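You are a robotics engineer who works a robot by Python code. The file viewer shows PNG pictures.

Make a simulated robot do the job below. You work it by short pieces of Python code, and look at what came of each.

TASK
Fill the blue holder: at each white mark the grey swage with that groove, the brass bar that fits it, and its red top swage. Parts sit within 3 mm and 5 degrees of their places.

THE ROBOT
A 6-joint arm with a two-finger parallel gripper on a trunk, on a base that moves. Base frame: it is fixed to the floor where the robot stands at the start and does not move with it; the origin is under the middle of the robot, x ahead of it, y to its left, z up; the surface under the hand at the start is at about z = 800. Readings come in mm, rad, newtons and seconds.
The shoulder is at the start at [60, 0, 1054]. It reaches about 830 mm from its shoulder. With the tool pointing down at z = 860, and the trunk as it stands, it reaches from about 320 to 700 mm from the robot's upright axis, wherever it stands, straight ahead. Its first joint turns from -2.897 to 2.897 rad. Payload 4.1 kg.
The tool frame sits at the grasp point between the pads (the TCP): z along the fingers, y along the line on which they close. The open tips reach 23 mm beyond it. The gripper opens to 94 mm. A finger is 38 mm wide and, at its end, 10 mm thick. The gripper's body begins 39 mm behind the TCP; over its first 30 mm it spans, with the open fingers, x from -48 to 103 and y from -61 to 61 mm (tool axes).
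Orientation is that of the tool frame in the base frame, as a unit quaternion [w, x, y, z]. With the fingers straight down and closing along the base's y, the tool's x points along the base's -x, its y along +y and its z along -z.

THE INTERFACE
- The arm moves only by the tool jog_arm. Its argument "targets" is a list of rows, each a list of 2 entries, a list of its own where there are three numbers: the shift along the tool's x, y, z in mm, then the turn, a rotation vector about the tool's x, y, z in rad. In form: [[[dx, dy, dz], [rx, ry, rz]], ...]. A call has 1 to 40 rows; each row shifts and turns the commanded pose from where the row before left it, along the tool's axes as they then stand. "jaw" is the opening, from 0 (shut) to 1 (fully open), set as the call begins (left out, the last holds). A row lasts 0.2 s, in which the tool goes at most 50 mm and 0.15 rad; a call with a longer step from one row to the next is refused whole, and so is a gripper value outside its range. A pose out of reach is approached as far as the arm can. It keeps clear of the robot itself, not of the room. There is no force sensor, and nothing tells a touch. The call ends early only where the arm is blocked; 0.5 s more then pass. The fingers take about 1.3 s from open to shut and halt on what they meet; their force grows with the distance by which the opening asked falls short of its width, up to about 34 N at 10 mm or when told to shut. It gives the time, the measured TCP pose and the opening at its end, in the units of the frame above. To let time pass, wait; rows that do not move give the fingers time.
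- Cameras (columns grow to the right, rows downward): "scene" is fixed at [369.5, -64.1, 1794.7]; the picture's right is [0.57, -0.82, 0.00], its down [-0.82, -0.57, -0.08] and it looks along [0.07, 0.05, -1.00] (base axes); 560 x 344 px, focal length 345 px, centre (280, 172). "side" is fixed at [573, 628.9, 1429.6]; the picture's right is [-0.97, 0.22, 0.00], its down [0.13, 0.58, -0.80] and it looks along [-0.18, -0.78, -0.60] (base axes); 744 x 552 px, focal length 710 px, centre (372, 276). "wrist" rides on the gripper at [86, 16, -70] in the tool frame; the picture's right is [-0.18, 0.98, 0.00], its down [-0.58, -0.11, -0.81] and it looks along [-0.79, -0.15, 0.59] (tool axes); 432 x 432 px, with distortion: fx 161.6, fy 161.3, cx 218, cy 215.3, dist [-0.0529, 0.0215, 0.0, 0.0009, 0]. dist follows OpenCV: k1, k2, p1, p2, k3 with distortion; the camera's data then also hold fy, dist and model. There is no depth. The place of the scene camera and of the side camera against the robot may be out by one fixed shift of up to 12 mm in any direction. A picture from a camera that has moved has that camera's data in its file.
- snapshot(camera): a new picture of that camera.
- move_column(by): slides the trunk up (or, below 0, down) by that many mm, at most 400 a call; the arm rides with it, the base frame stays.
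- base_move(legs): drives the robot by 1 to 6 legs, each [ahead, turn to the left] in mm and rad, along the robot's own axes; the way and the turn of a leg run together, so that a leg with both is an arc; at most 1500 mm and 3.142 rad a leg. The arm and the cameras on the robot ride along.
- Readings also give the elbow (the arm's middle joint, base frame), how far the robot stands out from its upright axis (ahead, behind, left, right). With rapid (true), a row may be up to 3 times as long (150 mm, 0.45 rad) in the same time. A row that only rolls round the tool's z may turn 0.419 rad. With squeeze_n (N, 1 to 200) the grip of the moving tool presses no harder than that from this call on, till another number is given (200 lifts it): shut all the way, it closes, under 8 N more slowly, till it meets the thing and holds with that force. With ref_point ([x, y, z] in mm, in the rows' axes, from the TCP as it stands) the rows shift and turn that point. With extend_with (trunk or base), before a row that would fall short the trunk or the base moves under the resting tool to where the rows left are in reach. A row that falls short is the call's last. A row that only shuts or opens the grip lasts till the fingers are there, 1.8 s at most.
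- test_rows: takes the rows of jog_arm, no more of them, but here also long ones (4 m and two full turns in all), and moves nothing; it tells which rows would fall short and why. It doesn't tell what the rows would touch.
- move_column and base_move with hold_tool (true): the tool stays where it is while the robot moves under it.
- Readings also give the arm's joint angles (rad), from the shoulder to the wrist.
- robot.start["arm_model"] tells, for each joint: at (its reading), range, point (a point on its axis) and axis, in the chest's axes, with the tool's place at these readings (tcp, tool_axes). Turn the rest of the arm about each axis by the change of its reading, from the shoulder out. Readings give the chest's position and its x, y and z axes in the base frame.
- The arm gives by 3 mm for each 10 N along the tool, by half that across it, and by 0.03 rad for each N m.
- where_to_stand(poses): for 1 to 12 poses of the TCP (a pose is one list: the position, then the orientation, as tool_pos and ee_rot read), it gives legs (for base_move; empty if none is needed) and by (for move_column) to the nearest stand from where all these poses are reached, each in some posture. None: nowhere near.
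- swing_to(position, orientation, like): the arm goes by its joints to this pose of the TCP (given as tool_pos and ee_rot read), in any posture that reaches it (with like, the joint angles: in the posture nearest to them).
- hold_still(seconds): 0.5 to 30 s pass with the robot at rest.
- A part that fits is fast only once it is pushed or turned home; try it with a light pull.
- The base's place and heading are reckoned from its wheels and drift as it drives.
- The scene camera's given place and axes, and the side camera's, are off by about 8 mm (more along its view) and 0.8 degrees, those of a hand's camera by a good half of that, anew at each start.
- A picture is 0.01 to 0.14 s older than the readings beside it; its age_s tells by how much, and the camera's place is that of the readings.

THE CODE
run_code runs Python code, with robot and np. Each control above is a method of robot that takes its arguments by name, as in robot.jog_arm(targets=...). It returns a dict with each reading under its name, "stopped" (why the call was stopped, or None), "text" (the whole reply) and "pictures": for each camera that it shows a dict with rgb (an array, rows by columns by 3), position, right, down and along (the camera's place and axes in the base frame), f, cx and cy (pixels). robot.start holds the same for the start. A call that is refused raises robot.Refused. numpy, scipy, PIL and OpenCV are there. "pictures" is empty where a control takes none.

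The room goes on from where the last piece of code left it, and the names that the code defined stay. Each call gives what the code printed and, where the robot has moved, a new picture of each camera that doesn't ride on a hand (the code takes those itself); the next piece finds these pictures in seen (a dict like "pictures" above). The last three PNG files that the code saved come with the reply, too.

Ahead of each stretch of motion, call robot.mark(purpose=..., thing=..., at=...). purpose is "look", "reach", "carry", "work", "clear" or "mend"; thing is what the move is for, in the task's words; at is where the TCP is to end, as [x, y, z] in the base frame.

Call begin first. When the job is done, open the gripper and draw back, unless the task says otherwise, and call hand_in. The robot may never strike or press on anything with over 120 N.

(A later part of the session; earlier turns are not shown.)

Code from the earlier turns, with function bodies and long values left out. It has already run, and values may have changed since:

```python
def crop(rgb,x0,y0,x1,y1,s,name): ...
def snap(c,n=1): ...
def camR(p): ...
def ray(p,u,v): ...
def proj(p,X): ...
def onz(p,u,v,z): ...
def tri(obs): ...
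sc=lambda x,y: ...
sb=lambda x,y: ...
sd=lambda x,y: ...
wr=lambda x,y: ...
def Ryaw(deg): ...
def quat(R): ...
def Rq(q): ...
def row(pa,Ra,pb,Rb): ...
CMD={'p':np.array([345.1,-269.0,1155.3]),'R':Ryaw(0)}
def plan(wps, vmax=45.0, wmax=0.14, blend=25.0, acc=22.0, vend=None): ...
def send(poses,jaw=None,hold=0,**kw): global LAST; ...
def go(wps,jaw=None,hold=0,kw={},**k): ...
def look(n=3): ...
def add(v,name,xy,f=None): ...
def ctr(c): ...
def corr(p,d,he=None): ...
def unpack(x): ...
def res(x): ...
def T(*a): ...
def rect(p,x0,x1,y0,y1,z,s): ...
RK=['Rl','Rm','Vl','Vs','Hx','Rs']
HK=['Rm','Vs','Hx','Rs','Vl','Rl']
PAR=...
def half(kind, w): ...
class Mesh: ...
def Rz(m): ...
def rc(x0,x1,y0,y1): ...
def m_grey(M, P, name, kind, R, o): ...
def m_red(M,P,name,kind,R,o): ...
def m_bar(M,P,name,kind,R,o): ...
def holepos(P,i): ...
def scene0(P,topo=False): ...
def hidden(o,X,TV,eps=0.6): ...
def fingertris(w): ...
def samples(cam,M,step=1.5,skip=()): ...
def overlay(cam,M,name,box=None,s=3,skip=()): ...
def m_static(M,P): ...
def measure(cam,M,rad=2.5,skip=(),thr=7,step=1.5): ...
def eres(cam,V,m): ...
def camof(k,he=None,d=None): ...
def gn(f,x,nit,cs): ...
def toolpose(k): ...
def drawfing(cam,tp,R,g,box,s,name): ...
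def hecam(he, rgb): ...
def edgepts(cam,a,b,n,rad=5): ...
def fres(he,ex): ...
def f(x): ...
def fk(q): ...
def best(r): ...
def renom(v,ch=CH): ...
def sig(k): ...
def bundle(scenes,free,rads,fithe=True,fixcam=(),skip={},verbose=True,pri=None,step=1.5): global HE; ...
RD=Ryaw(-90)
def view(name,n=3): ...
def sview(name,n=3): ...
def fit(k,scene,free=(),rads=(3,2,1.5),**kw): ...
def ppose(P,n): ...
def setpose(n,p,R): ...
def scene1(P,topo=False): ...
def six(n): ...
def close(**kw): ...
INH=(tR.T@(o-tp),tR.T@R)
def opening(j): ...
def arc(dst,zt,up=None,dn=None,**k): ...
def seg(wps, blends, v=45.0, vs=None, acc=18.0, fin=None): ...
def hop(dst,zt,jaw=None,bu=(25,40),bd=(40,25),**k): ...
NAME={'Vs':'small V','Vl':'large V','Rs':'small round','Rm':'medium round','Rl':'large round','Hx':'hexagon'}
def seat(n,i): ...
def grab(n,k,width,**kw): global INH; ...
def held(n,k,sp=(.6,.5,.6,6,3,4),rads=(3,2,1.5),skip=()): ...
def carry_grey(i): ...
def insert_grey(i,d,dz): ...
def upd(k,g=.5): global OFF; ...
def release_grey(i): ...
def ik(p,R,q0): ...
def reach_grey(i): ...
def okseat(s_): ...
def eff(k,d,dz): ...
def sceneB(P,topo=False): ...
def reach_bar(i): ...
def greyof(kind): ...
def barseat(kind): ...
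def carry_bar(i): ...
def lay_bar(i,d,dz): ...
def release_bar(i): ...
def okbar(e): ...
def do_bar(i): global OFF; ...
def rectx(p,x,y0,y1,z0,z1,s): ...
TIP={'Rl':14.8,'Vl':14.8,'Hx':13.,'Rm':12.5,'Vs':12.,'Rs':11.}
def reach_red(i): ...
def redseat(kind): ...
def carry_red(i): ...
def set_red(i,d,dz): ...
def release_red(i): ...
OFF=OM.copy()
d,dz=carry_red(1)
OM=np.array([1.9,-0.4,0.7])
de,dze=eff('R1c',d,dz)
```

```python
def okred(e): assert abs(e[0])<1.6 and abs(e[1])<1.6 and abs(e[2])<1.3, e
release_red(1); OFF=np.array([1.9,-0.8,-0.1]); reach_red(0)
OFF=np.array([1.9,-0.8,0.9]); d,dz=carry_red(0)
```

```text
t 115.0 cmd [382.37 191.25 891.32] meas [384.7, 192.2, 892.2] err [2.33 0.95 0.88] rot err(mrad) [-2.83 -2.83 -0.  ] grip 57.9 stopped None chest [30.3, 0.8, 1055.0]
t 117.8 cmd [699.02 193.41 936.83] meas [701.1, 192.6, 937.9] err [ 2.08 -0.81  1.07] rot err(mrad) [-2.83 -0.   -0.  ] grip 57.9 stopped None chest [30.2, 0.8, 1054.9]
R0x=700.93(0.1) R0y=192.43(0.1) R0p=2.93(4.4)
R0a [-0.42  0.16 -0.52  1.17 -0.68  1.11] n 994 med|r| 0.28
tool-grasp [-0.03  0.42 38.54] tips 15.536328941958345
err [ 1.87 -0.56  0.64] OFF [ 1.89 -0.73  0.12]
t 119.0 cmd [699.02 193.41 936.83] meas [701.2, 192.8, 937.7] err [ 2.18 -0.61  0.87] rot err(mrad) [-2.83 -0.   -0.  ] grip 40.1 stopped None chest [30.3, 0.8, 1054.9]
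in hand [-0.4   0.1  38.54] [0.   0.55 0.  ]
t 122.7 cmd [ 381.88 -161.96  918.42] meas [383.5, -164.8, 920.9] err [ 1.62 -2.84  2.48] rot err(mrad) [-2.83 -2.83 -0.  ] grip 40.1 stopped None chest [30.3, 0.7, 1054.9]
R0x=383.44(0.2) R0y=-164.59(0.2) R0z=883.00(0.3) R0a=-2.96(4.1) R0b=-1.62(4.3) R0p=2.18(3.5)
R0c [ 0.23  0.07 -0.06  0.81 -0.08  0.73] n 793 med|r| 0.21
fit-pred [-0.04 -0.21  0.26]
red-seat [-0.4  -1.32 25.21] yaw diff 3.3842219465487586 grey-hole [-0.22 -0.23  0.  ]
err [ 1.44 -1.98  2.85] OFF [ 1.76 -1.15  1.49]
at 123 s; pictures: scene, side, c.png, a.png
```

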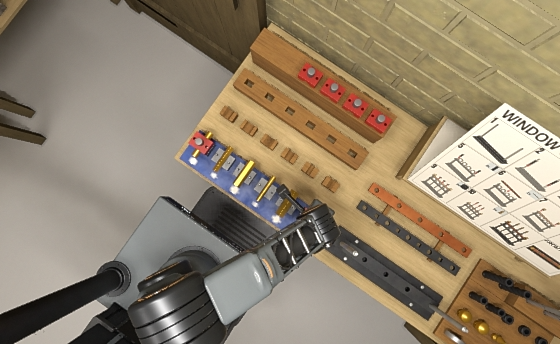

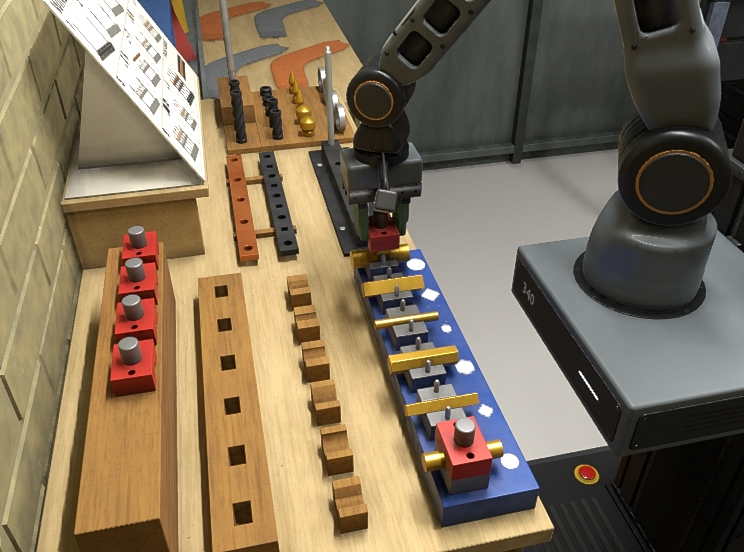

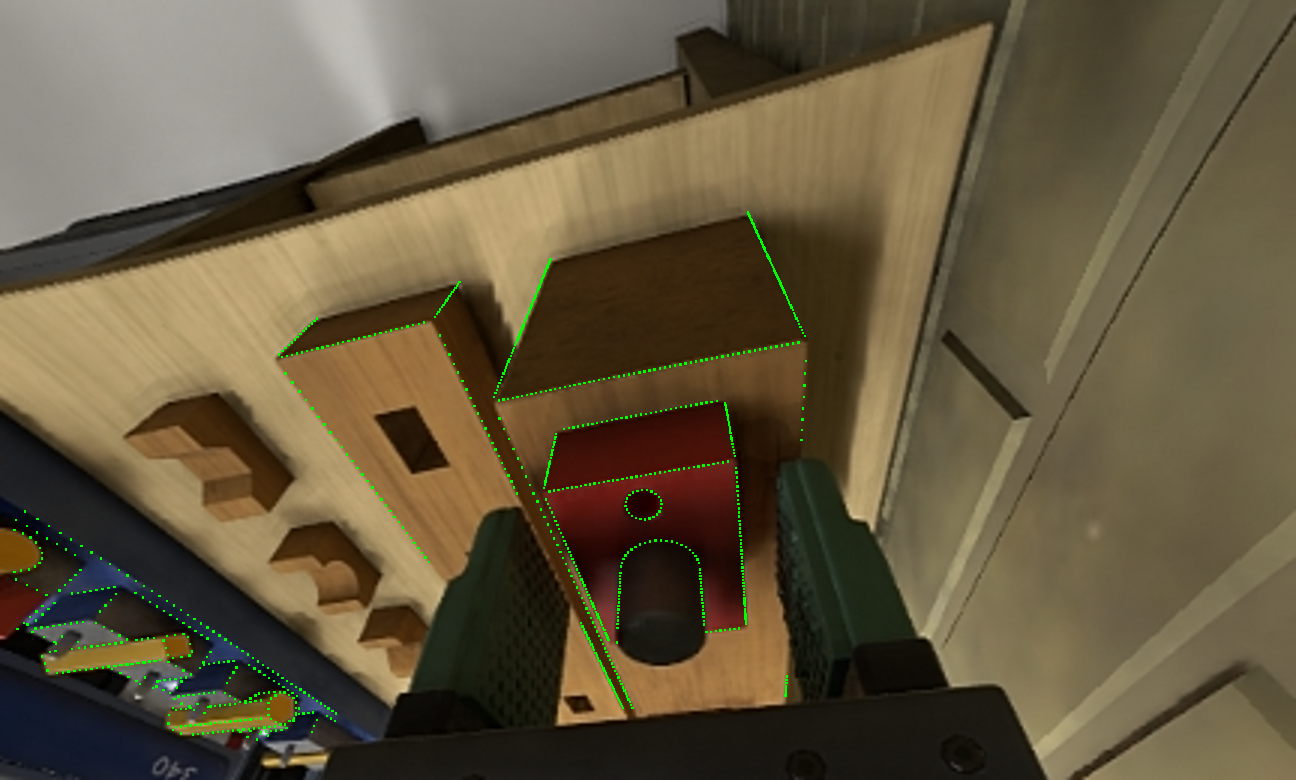

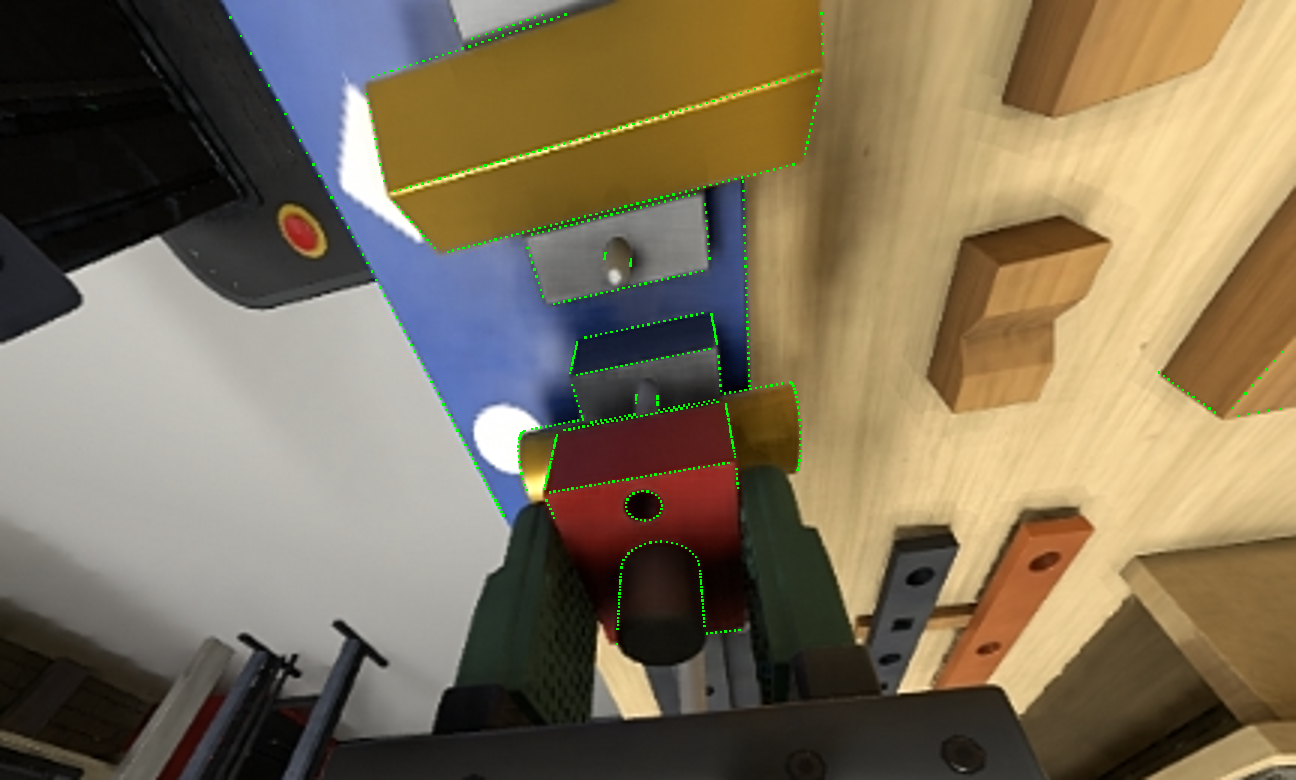

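```python
OM=np.array([1.8,-0.7,0.9])
de,dze=eff('R0c',d,dz); e=set_red(0,de,dze); okred(e)
```

```text
t 124.0 cmd [ 382.09 -161.28  893.49] meas [384.0, -162.5, 895.2] err [ 1.91 -1.22  1.71] rot err(mrad) [-2.83 -0.   -0.  ] grip 40.1 stopped None chest [30.3, 0.7, 1055.0]
err [ 2.48 -0.84  2.19]
R0x=384.93(0.2) R0y=-162.46(0.2) R0z=857.71(0.3) R0a=-3.54(4.6) R0b=-1.95(4.2) R0p=1.12(3.3)
R0d [ 0.33  0.14  0.09 -0.26 -0.57  0.23] n 783 med|r| 0.28
fit-pred [-0.01 -0.02  0.51]
seat [ 1.1   0.81 -0.07]
at 124 s; pictures: scene, side, b.png
```

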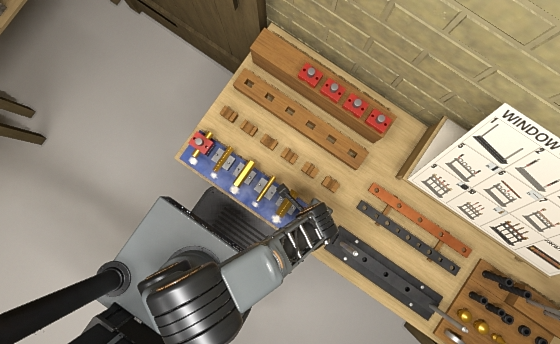

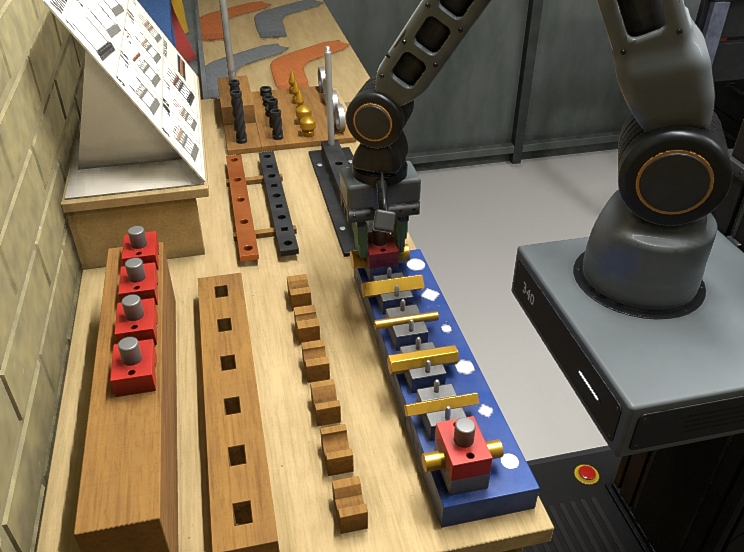

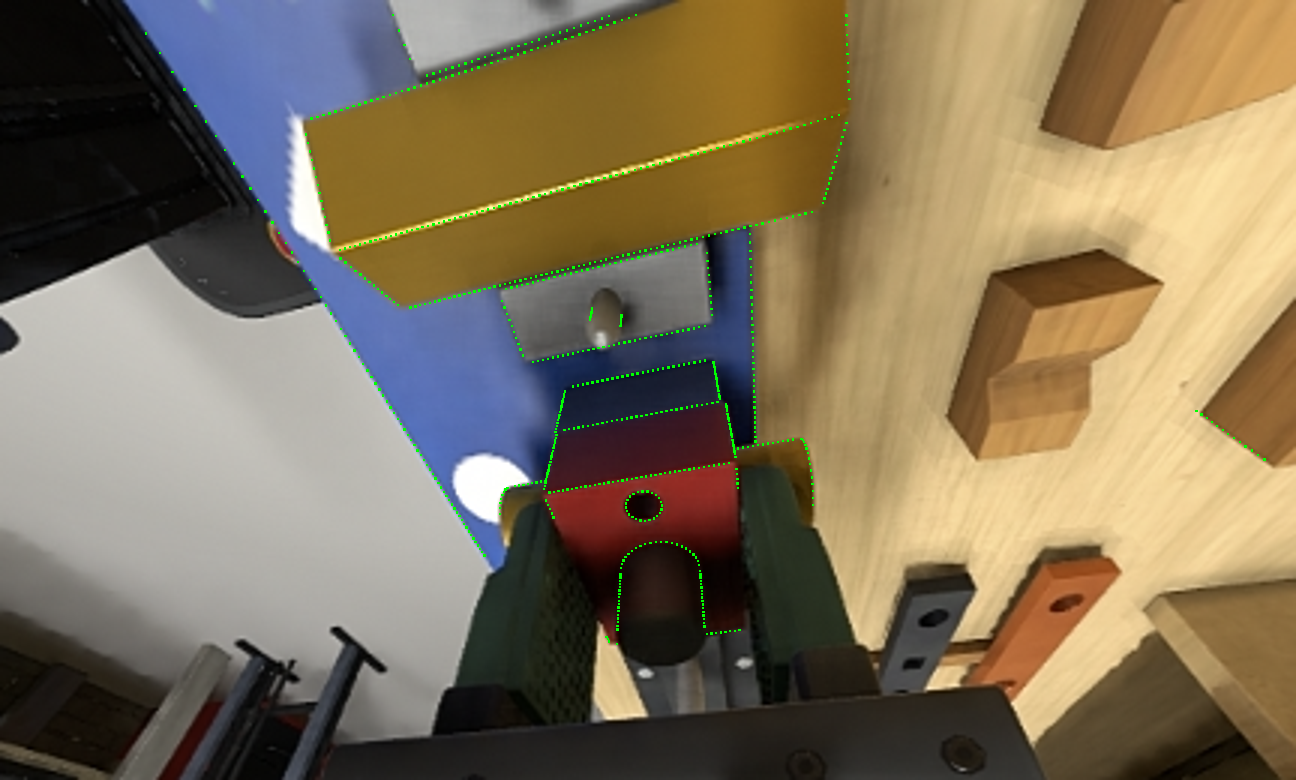

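```python
def do_red(i):
    global OFF,OM
    OFF=np.array([1.8,-0.7,0.1]); reach_red(i)
    OFF=np.array([2.0,-0.8,1.3]); d,dz=carry_red(i); assert np.hypot(*d[:2])<3 and dz>18
    OM=np.array([2.4,-0.3,0.9]); de,dze=eff(f'R{i}c',d,dz); e=set_red(i,de,dze); okred(e)
release_red(0); do_red(5)
```

```text
t 124.8 cmd [ 382.09 -161.28  893.49] meas [384.1, -162.4, 895.1] err [ 2.01 -1.12  1.61] rot err(mrad) [-2.83 -0.   -0.  ] grip 58.0 stopped None chest [30.3, 0.7, 1054.9]
t 127.6 cmd [ 691.9  -162.6   932.83] meas [694.5, -163.1, 932.6] err [ 2.6  -0.5  -0.23] rot err(mrad) [-2.83 -0.   -0.  ] grip 58.0 stopped None chest [30.4, 0.7, 1054.9]
R5x=693.70(0.1) R5y=-163.45(0.1) R5p=-1.47(3.6)
R5a [-0.64  0.81 -0.06  0.23 -0.84  1.65] n 810 med|r| 0.22
tool-grasp [ 0.02  1.05 33.96] tips 10.961619769369804
err [1.82 0.2  0.06] OFF [ 1.8  -0.43  0.09]
t 128.7 cmd [ 691.9  -162.6   932.83] meas [694.4, -163.2, 933.1] err [ 2.5  -0.6   0.27] rot err(mrad) [-2.83 -2.83 -0.  ] grip 40.2 stopped None chest [30.3, 0.7, 1054.9]
in hand [-0.98  0.1  33.96] [0.   1.77 0.  ]
t 131.5 cmd [381.82 -20.34 913.45] meas [383.4, -19.8, 914.4] err [1.58 0.54 0.95] rot err(mrad) [-2.83 -0.   -0.  ] grip 40.2 stopped None chest [30.5, 0.7, 1054.9]
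R5x=384.50(0.1) R5y=-21.07(0.2) R5z=880.37(0.3) R5a=-4.51(4.0) R5b=-2.60(4.0) R5p=1.20(3.2)
R5c [ 0.5  -0.49  0.06 -0.06  0.01  0.12] n 1056 med|r| 0.22
fit-pred [ 0.03  0.05 -0.54]
red-seat [ 0.6   1.19 22.59] yaw diff 0.014517713455164616 grey-hole [-0.26 -1.    0.  ]
err [2.47 0.09 1.32] OFF [ 2.14 -0.53  1.31]
t 132.6 cmd [381.26 -21.34 890.38] meas [383.4, -22.5, 892.3] err [ 2.14 -1.16  1.92] rot err(mrad) [-2.83 -0.   -0.  ] grip 40.2 stopped None chest [30.4, 0.8, 1055.0]
err [ 2.42 -0.63  2.12]
R5x=383.67(0.2) R5y=-23.26(0.2) R5z=857.93(0.3) R5a=-6.66(4.2) R5b=-2.59(4.1) R5p=1.03(3.4)
R5d [-0.05 -0.06 -0.05  0.29 -0.57  0.24] n 1018 med|r| 0.3
fit-pred [ 0.09 -0.11 -0.56]
seat [-0.23 -1.01  0.15]
at 133 s; pictures: scene, side, c.png, a.png, b.png
```

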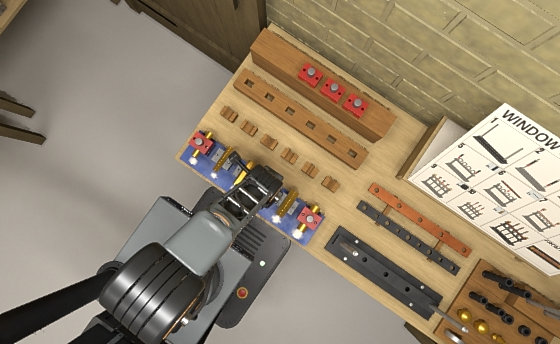

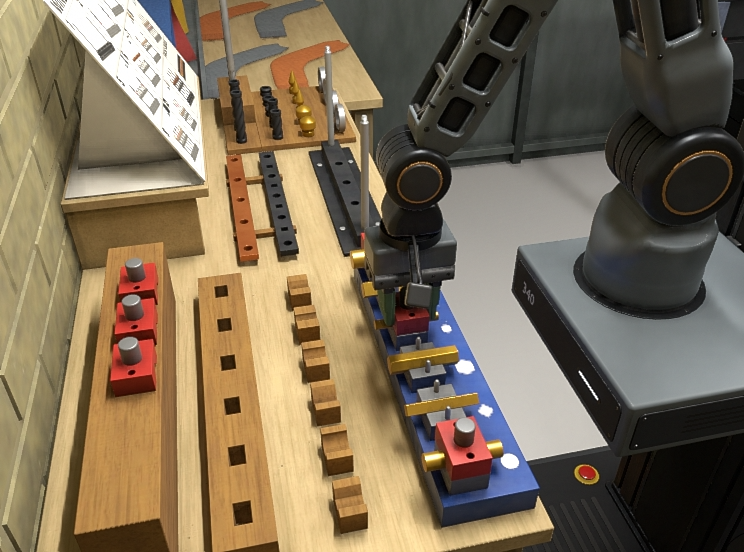

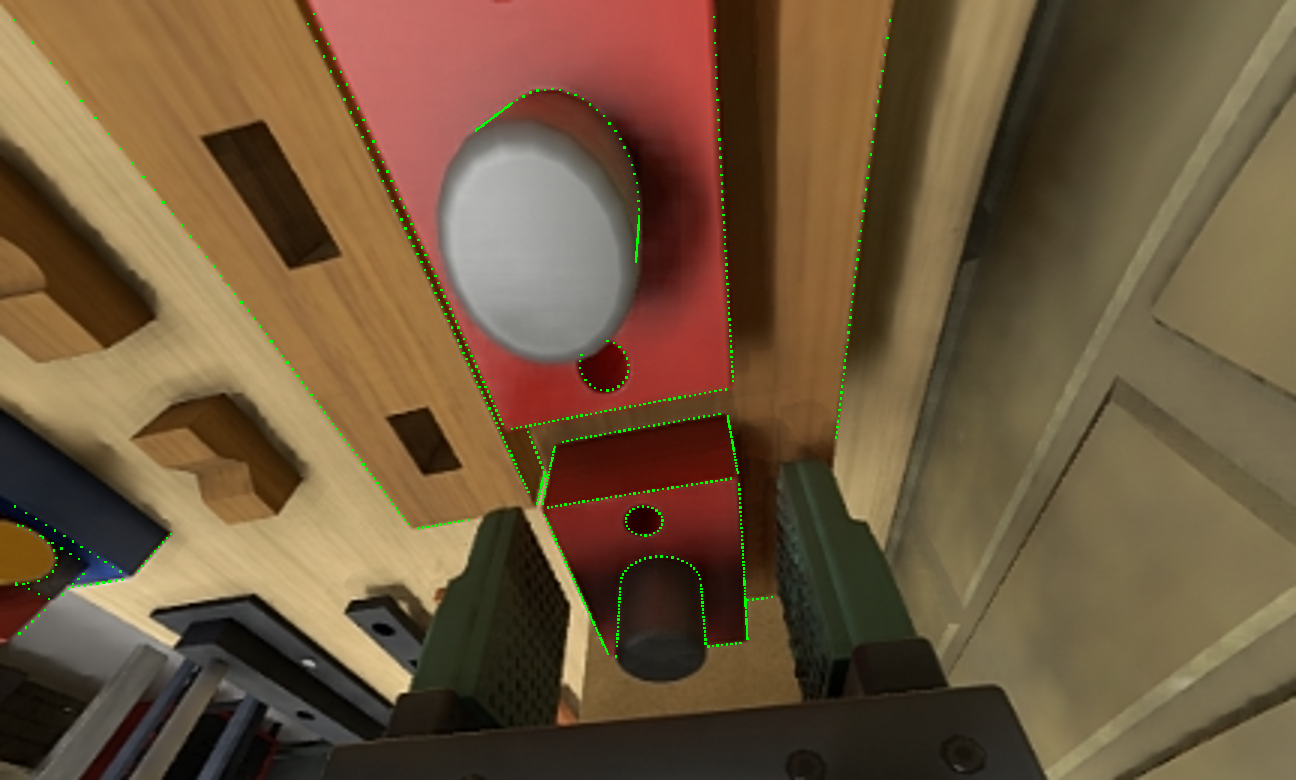

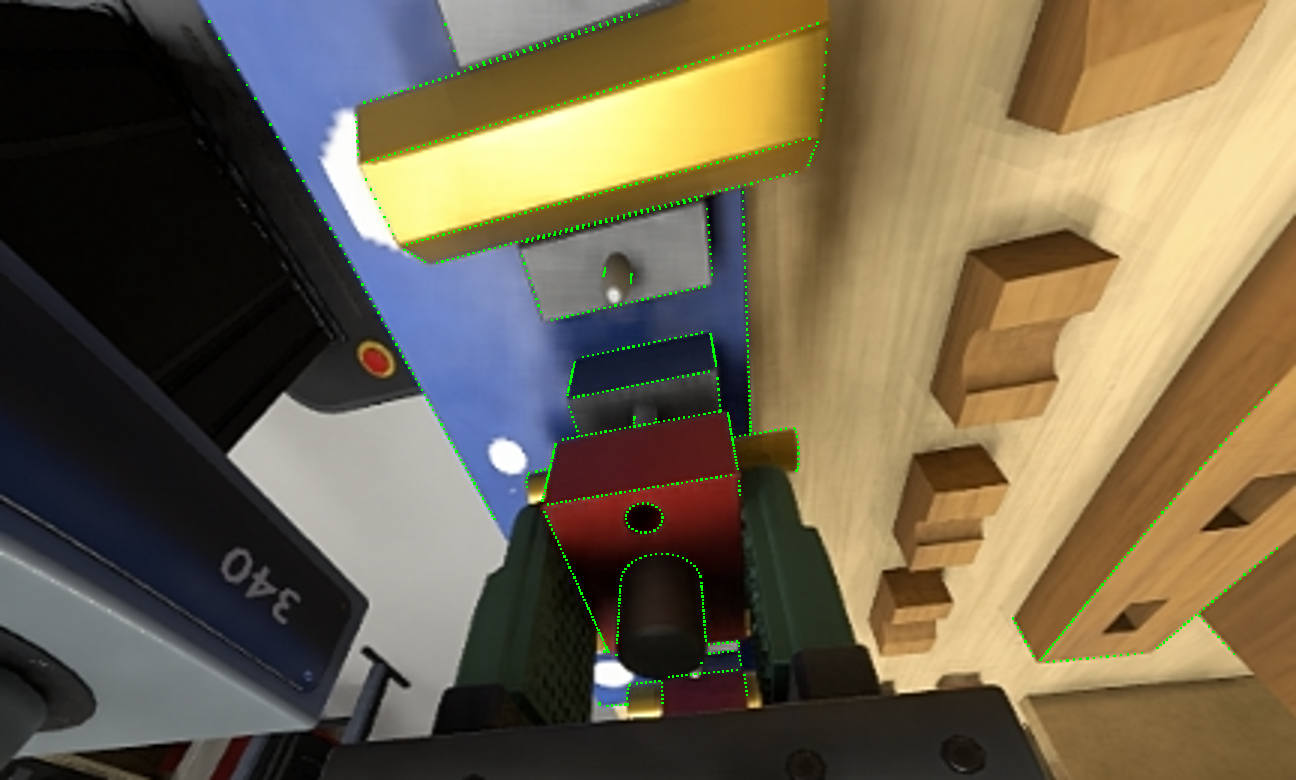

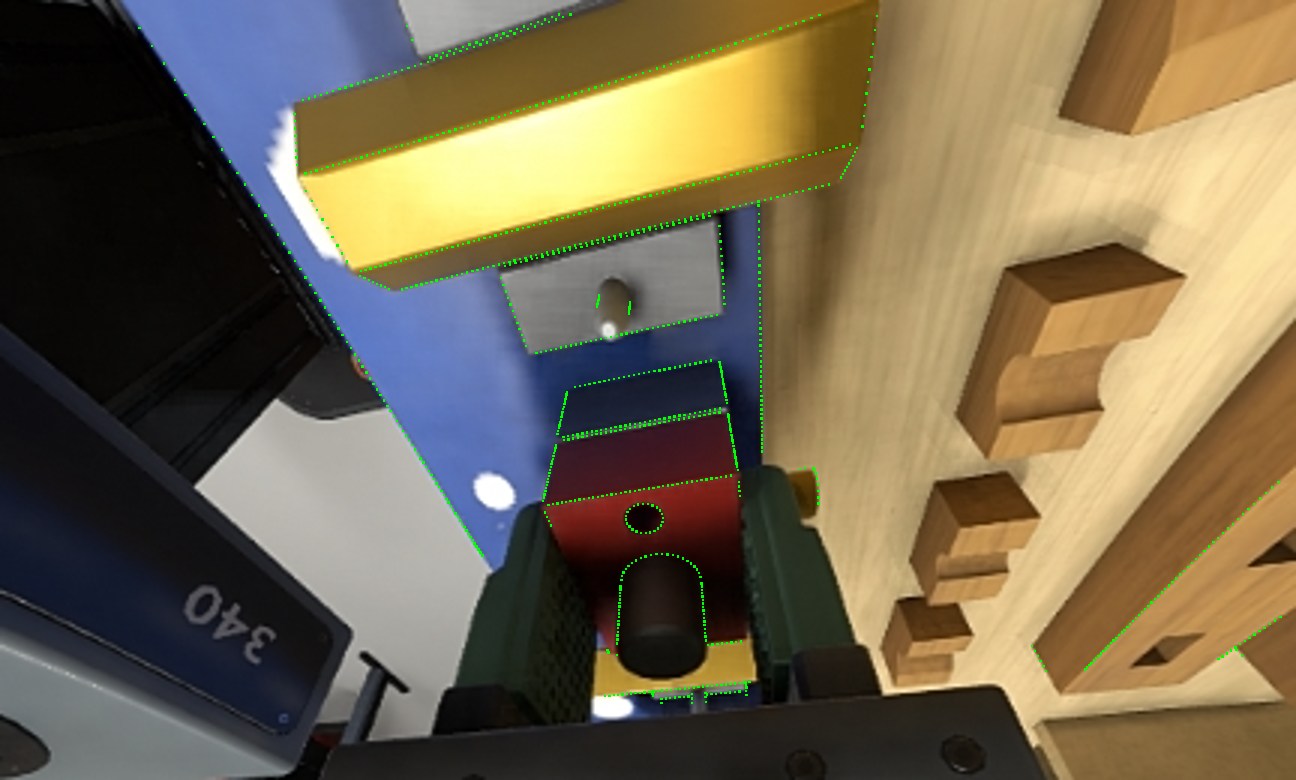

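```python
def do_red(i):
    global OFF,OM
    OFF=np.array([1.8,-0.5,0.1]); reach_red(i)
    OFF=np.array([2.1,-0.6,1.3]); d,dz=carry_red(i); assert np.hypot(*d[:2])<3 and dz>18
    gh=ppose(PAR,greyof(RK[i]))[0]-holepos(PAR,HK.index(RK[i])); gh[2]=0
    OM=np.array([2.4,-0.5,1.1]); de,dze=eff(f'R{i}c',d+.5*gh,dz); e=set_red(i,de,dze); print('red-hole',e+gh); okred(e)
release_red(5); do_red(3)
```

```text
t 133.3 cmd [381.26 -21.34 890.38] meas [383.6, -22.5, 892.3] err [ 2.34 -1.16  1.92] rot err(mrad) [-2.83 -0.   -0.  ] grip 57.9 stopped None chest [30.3, 0.8, 1055.0]
t 136.2 cmd [692.07 -20.82 933.83] meas [693.0, -22.2, 935.3] err [ 0.93 -1.38  1.47] rot err(mrad) [-2.83 -0.   -0.  ] grip 57.9 stopped None chest [30.2, 0.8, 1054.9]
R3x=694.01(0.1) R3y=-21.74(0.1) R3p=1.15(4.3)
R3a [-0.23 -0.08 -0.73 -0.59 -0.24  2.08] n 1287 med|r| 0.2
tool-grasp [-0.36 -0.84 35.63] tips 12.634187753743504
err [ 1.57 -1.76  0.73] OFF [ 1.73 -0.88  0.29]
t 137.3 cmd [692.07 -20.82 933.83] meas [693.3, -22.2, 935.8] err [ 1.23 -1.38  1.97] rot err(mrad) [-2.83 -0.   -0.  ] grip 40.0 stopped None chest [30.3, 0.8, 1054.9]
in hand [ 0.93  0.1  35.63] [0.   2.53 0.  ]
t 140.0 cmd [381.75 120.81 915.12] meas [383.7, 119.3, 915.6] err [ 1.95 -1.51  0.48] rot err(mrad) [-2.83 -0.   -0.  ] grip 40.0 stopped None chest [30.4, 0.8, 1054.9]
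R3x=384.13(0.2) R3y=120.29(0.2) R3z=880.26(0.3) R3a=-2.96(4.1) R3b=-1.74(4.1) R3p=1.94(3.4)
R3c [ 0.06  0.01  0.11 -0.34 -0.33  0.67] n 819 med|r| 0.22
fit-pred [ 0.    0.   -0.36]
red-seat [ 0.15 -0.92 22.47] yaw diff 0.5713509859273447 grey-hole [-0.28  0.67  0.  ]
err [ 2.27 -1.34  1.18] OFF [ 2.15 -0.82  1.26]
t 141.1 cmd [381.68 120.97 891.99] meas [383.8, 119.7, 892.0] err [ 2.12 -1.27  0.01] rot err(mrad) [-2.83 -0.   -0.  ] grip 40.0 stopped None chest [30.3, 0.9, 1055.0]
err [ 2.22 -0.57  1.32]
R3x=384.16(0.2) R3y=121.39(0.2) R3z=857.82(0.3) R3a=-6.20(4.3) R3b=-3.03(4.1) R3p=2.19(3.5)
R3d [ 0.24  0.18  0.13 -0.86 -0.21  0.01] n 781 med|r| 0.27
fit-pred [ 0.08 -0.01 -0.06]
seat [0.17 0.18 0.03]
red-hole [-0.1   0.85  0.03]
at 141 s; pictures: scene, side, c.png, a.png, b.png
```

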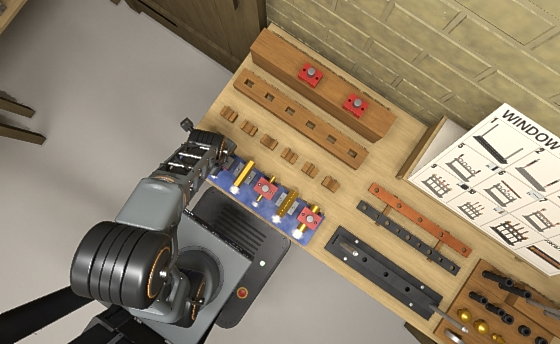

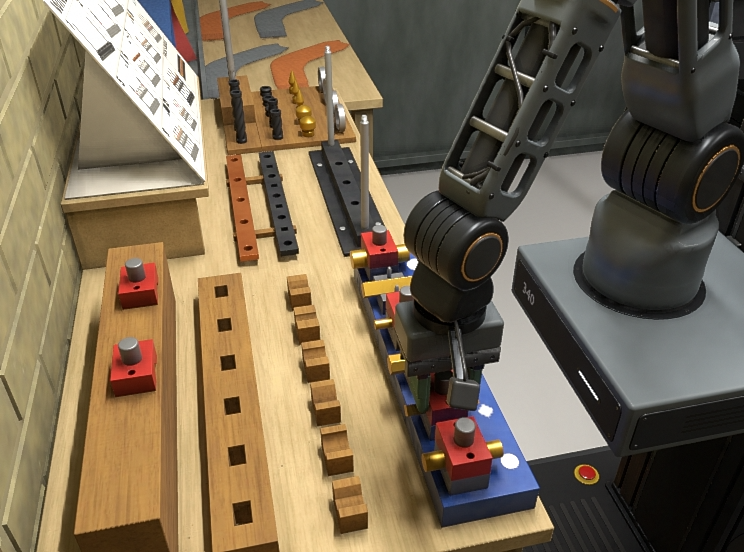

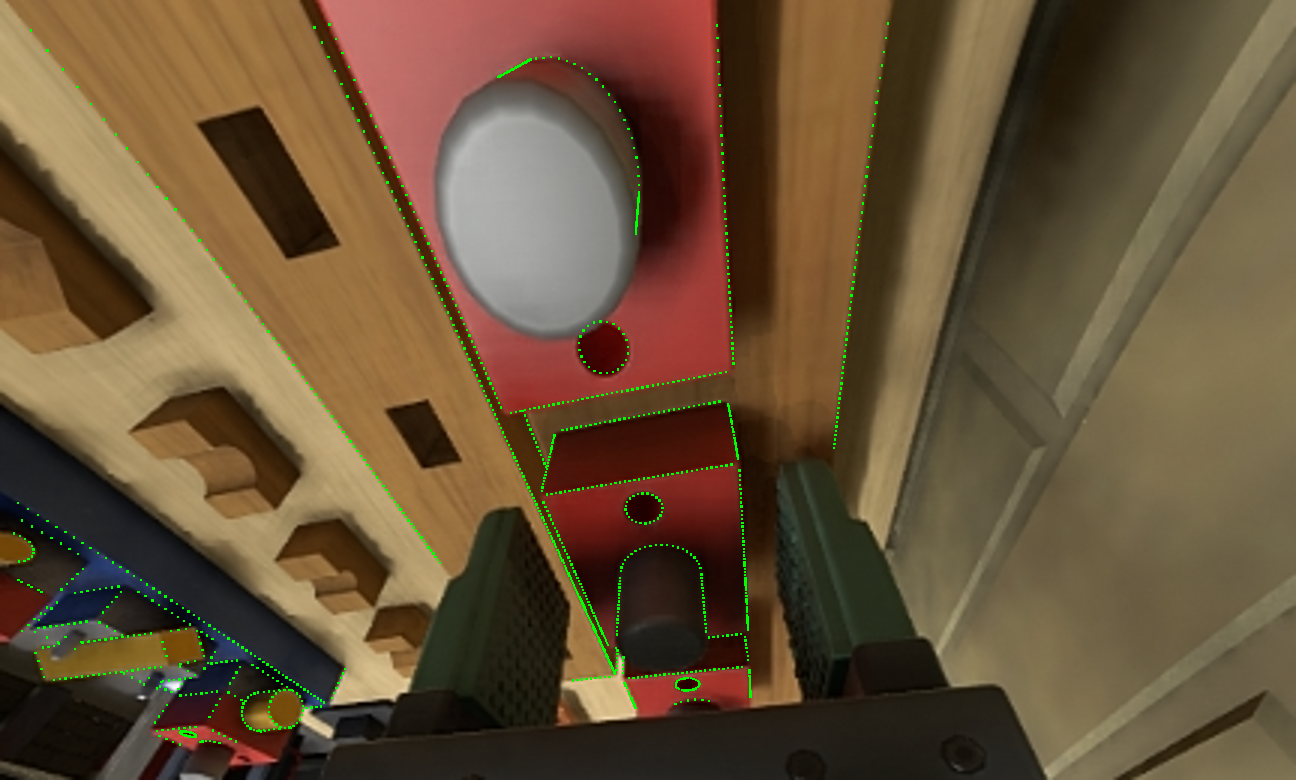

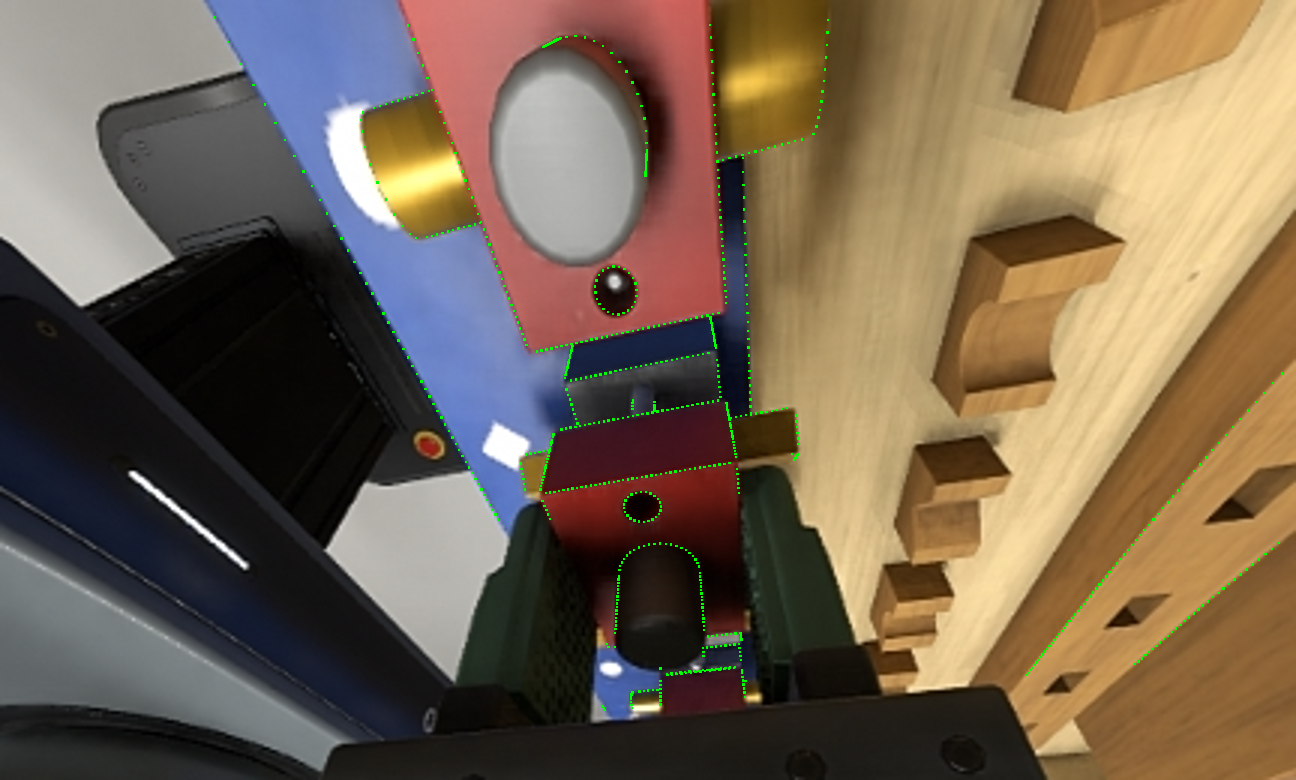

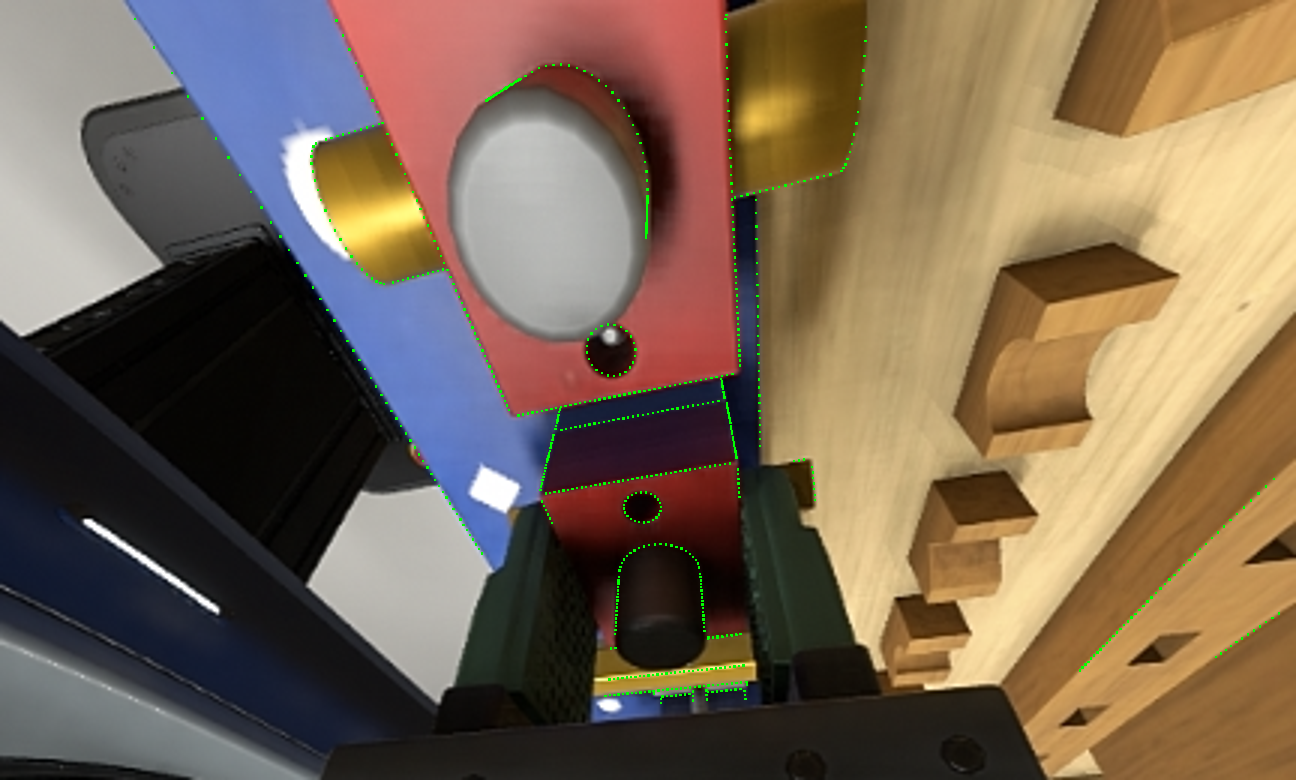

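```python
release_red(3); do_red(2)
```

```text
t 141.9 cmd [381.68 120.97 891.99] meas [383.0, 120.0, 893.0] err [ 1.32 -0.97  1.01] rot err(mrad) [-2.83 -0.   -0.  ] grip 58.2 stopped None chest [30.2, 0.8, 1054.9]
t 144.8 cmd [692.23  49.94 936.63] meas [694.3, 47.9, 937.0] err [ 2.07 -2.04  0.37] rot err(mrad) [-2.83 -0.   -0.  ] grip 58.2 stopped None chest [30.4, 0.7, 1054.9]
R2x=694.14(0.1) R2y=48.66(0.2) R2p=-1.95(3.8)
R2a [-0.31  0.12 -0.48 -0.12  0.88  1.4 ] n 1079 med|r| 0.22
tool-grasp [-0.45 -0.29 38.03] tips 15.031609680578299
err [ 1.46 -1.56  0.33] OFF [ 1.7  -0.82  0.17]
t 146.0 cmd [692.23  49.94 936.63] meas [694.3, 48.3, 937.2] err [ 2.07 -1.64  0.57] rot err(mrad) [-2.83 -0.   -0.  ] grip 39.8 stopped None chest [30.3, 0.8, 1054.9]
in hand [ 0.37  0.1  38.03] [0.  2.1 0. ]
t 148.7 cmd [381.44 -92.46 917.52] meas [382.3, -93.8, 919.2] err [ 0.86 -1.34  1.68] rot err(mrad) [-4.24 -1.41 -0.  ] grip 39.8 stopped None chest [30.4, 0.7, 1054.9]
R2x=382.91(0.2) R2y=-93.72(0.2) R2z=881.21(0.3) R2a=-1.89(4.0) R2b=-1.15(4.2) R2p=3.12(3.4)
R2c [-0.08 -0.3  -0.31  0.3   0.44  0.8 ] n 777 med|r| 0.18
fit-pred [ 0.05 -0.33  0.12]
red-seat [-0.76 -0.92 23.42] yaw diff 2.157440084816054 grey-hole [-0.44 -0.66  0.  ]
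err [ 1.31 -1.18  1.66] OFF [ 1.86 -0.77  1.41]
t 150.0 cmd [381.87 -91.55 893.67] meas [383.4, -92.0, 895.5] err [ 1.53 -0.45  1.83] rot err(mrad) [-2.83 -0.   -0.  ] grip 39.8 stopped None chest [30.2, 0.8, 1055.0]
err [ 2.16 -0.54  2.31]
R2x=384.07(0.2) R2y=-92.28(0.2) R2z=858.08(0.3) R2a=-1.94(4.9) R2b=-2.47(4.3) R2p=1.43(3.4)
R2d [-0.15 -0.11 -0.11 -0.08  0.28  0.33] n 805 med|r| 0.23
fit-pred [ 0.13 -0.17  0.35]
seat [0.41 0.52 0.29]
red-hole [-0.03 -0.14  0.29]
at 150 s; pictures: scene, side, c.png, a.png, b.png
```

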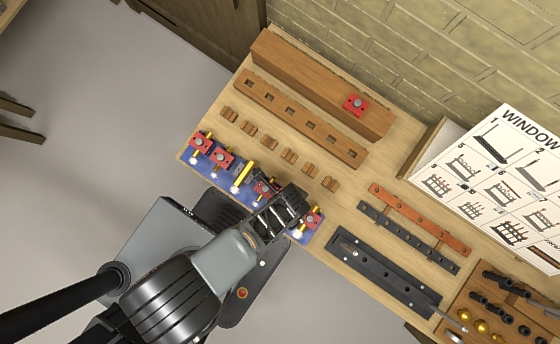

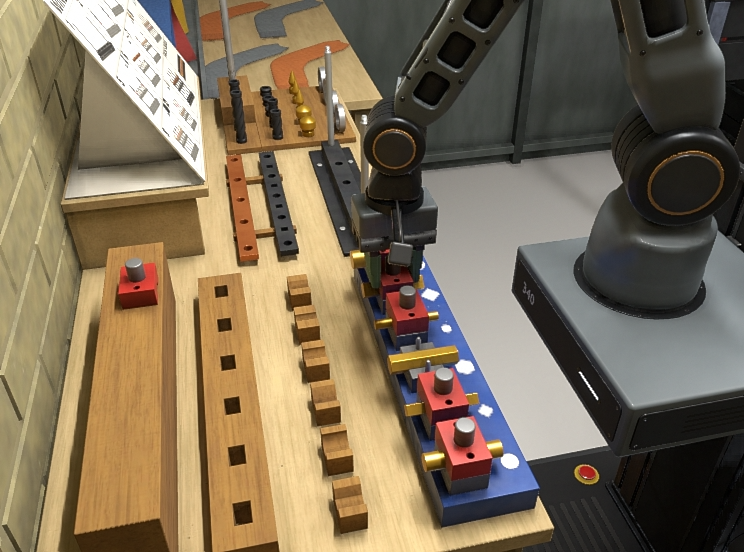

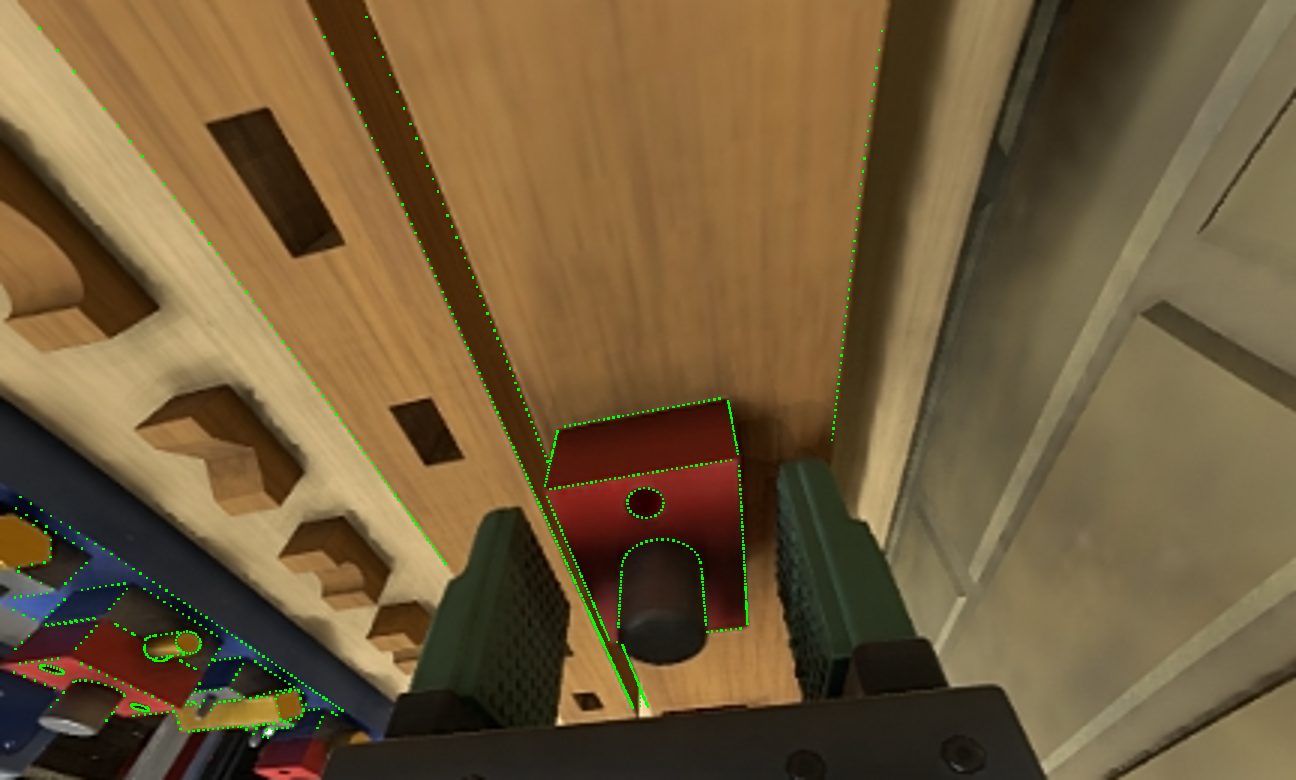

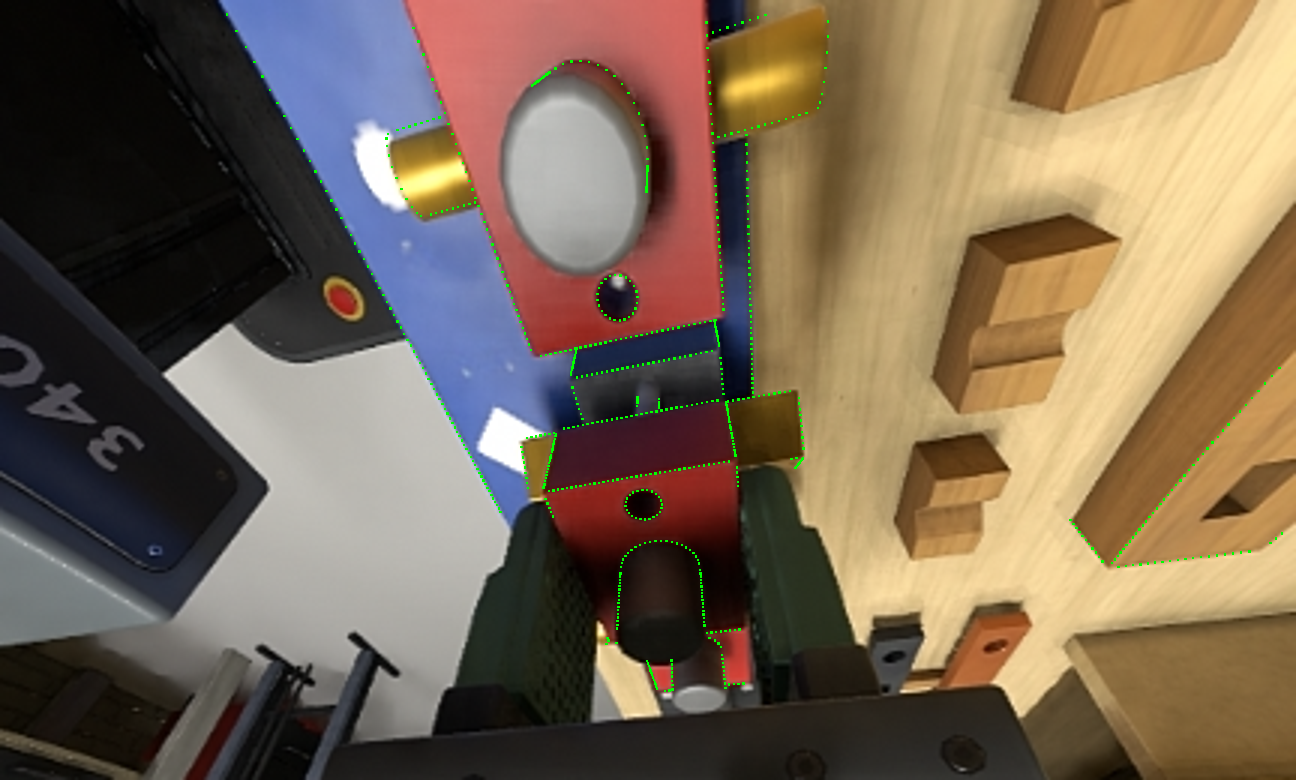

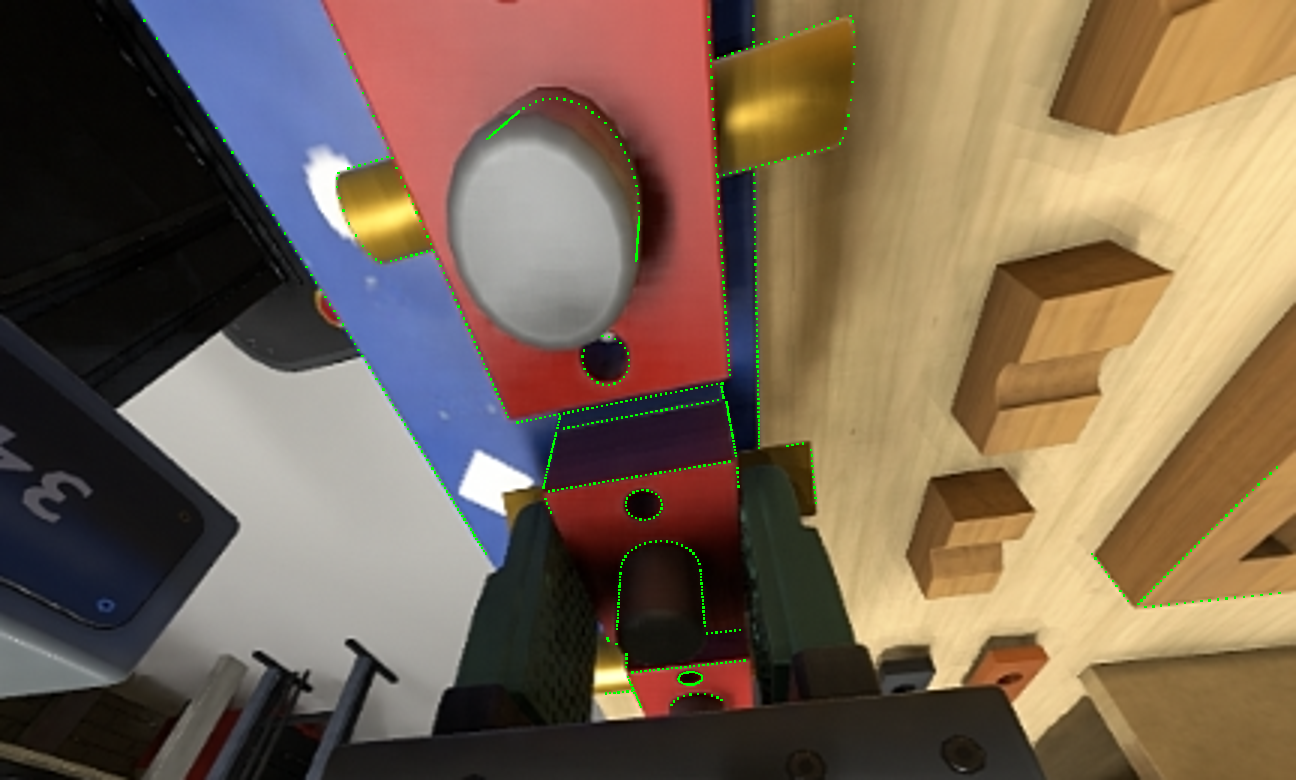

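```python
release_red(2); do_red(4)
```

```text
t 150.8 cmd [381.87 -91.55 893.67] meas [383.2, -92.9, 893.4] err [ 1.33 -1.35 -0.27] rot err(mrad) [-2.83 -0.   -0.  ] grip 57.8 stopped None chest [30.3, 0.7, 1054.9]
t 153.6 cmd [691.99 -91.86 934.83] meas [692.5, -94.2, 936.3] err [ 0.51 -2.34  1.47] rot err(mrad) [-2.83 -0.   -0.  ] grip 57.8 stopped None chest [30.4, 0.7, 1054.9]
R4x=693.63(0.1) R4y=-93.14(0.2) R4p=0.07(3.5)
R4a [-0.51  0.11 -0.63  0.13 -0.34  1.34] n 958 med|r| 0.25
tool-grasp [-0.76  0.02 36.6 ] tips 13.60042510427104
err [ 0.88 -1.26  0.7 ] OFF [ 1.52 -0.73  0.28]
t 155.0 cmd [691.99 -91.86 934.83] meas [692.1, -93.9, 936.4] err [ 0.11 -2.04  1.57] rot err(mrad) [-4.24 -1.41 -1.41] grip 39.6 stopped None chest [30.3, 0.7, 1054.9]
in hand [ 0.05  0.1  36.6 ] [0.   2.17 0.  ]
t 157.8 cmd [382.39  50.4  916.09] meas [383.1, 48.8, 917.4] err [ 0.71 -1.6   1.31] rot err(mrad) [-4.24 -1.41 -0.  ] grip 39.6 stopped None chest [30.4, 0.8, 1054.9]
R4x=383.57(0.2) R4y=49.93(0.2) R4z=881.48(0.3) R4a=-3.64(4.0) R4b=-0.07(4.1) R4p=2.20(3.4)
R4c [ 0.47  0.23  0.26 -0.33  0.47  0.02] n 892 med|r| 0.17
fit-pred [-0.15  0.04 -0.23]
red-seat [-0.94 -0.12 23.7 ] yaw diff 0.3869617012045963 grey-hole [0.31 0.41 0.  ]
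err [ 1.24 -0.45  2.23] OFF [ 1.84 -0.56  1.58]
t 159.1 cmd [382.6   50.34 892.26] meas [385.0, 48.8, 893.4] err [ 2.4  -1.54  1.14] rot err(mrad) [-4.24 -1.41 -0.  ] grip 39.6 stopped None chest [30.6, 0.8, 1054.9]
err [ 1.74 -1.17  1.61]
R4x=384.13(0.2) R4y=49.19(0.2) R4z=857.68(0.3) R4a=-7.58(4.1) R4b=-0.92(4.3) R4p=0.79(3.5)
R4d [-0.11  0.28  0.52 -0.94 -0.38  0.71] n 894 med|r| 0.29
fit-pred [-0.02 -0.11 -0.05]
seat [-0.39 -0.86 -0.1 ]
red-hole [-0.08 -0.45 -0.1 ]
at 159 s; pictures: scene, side, c.png, a.png, b.png
```

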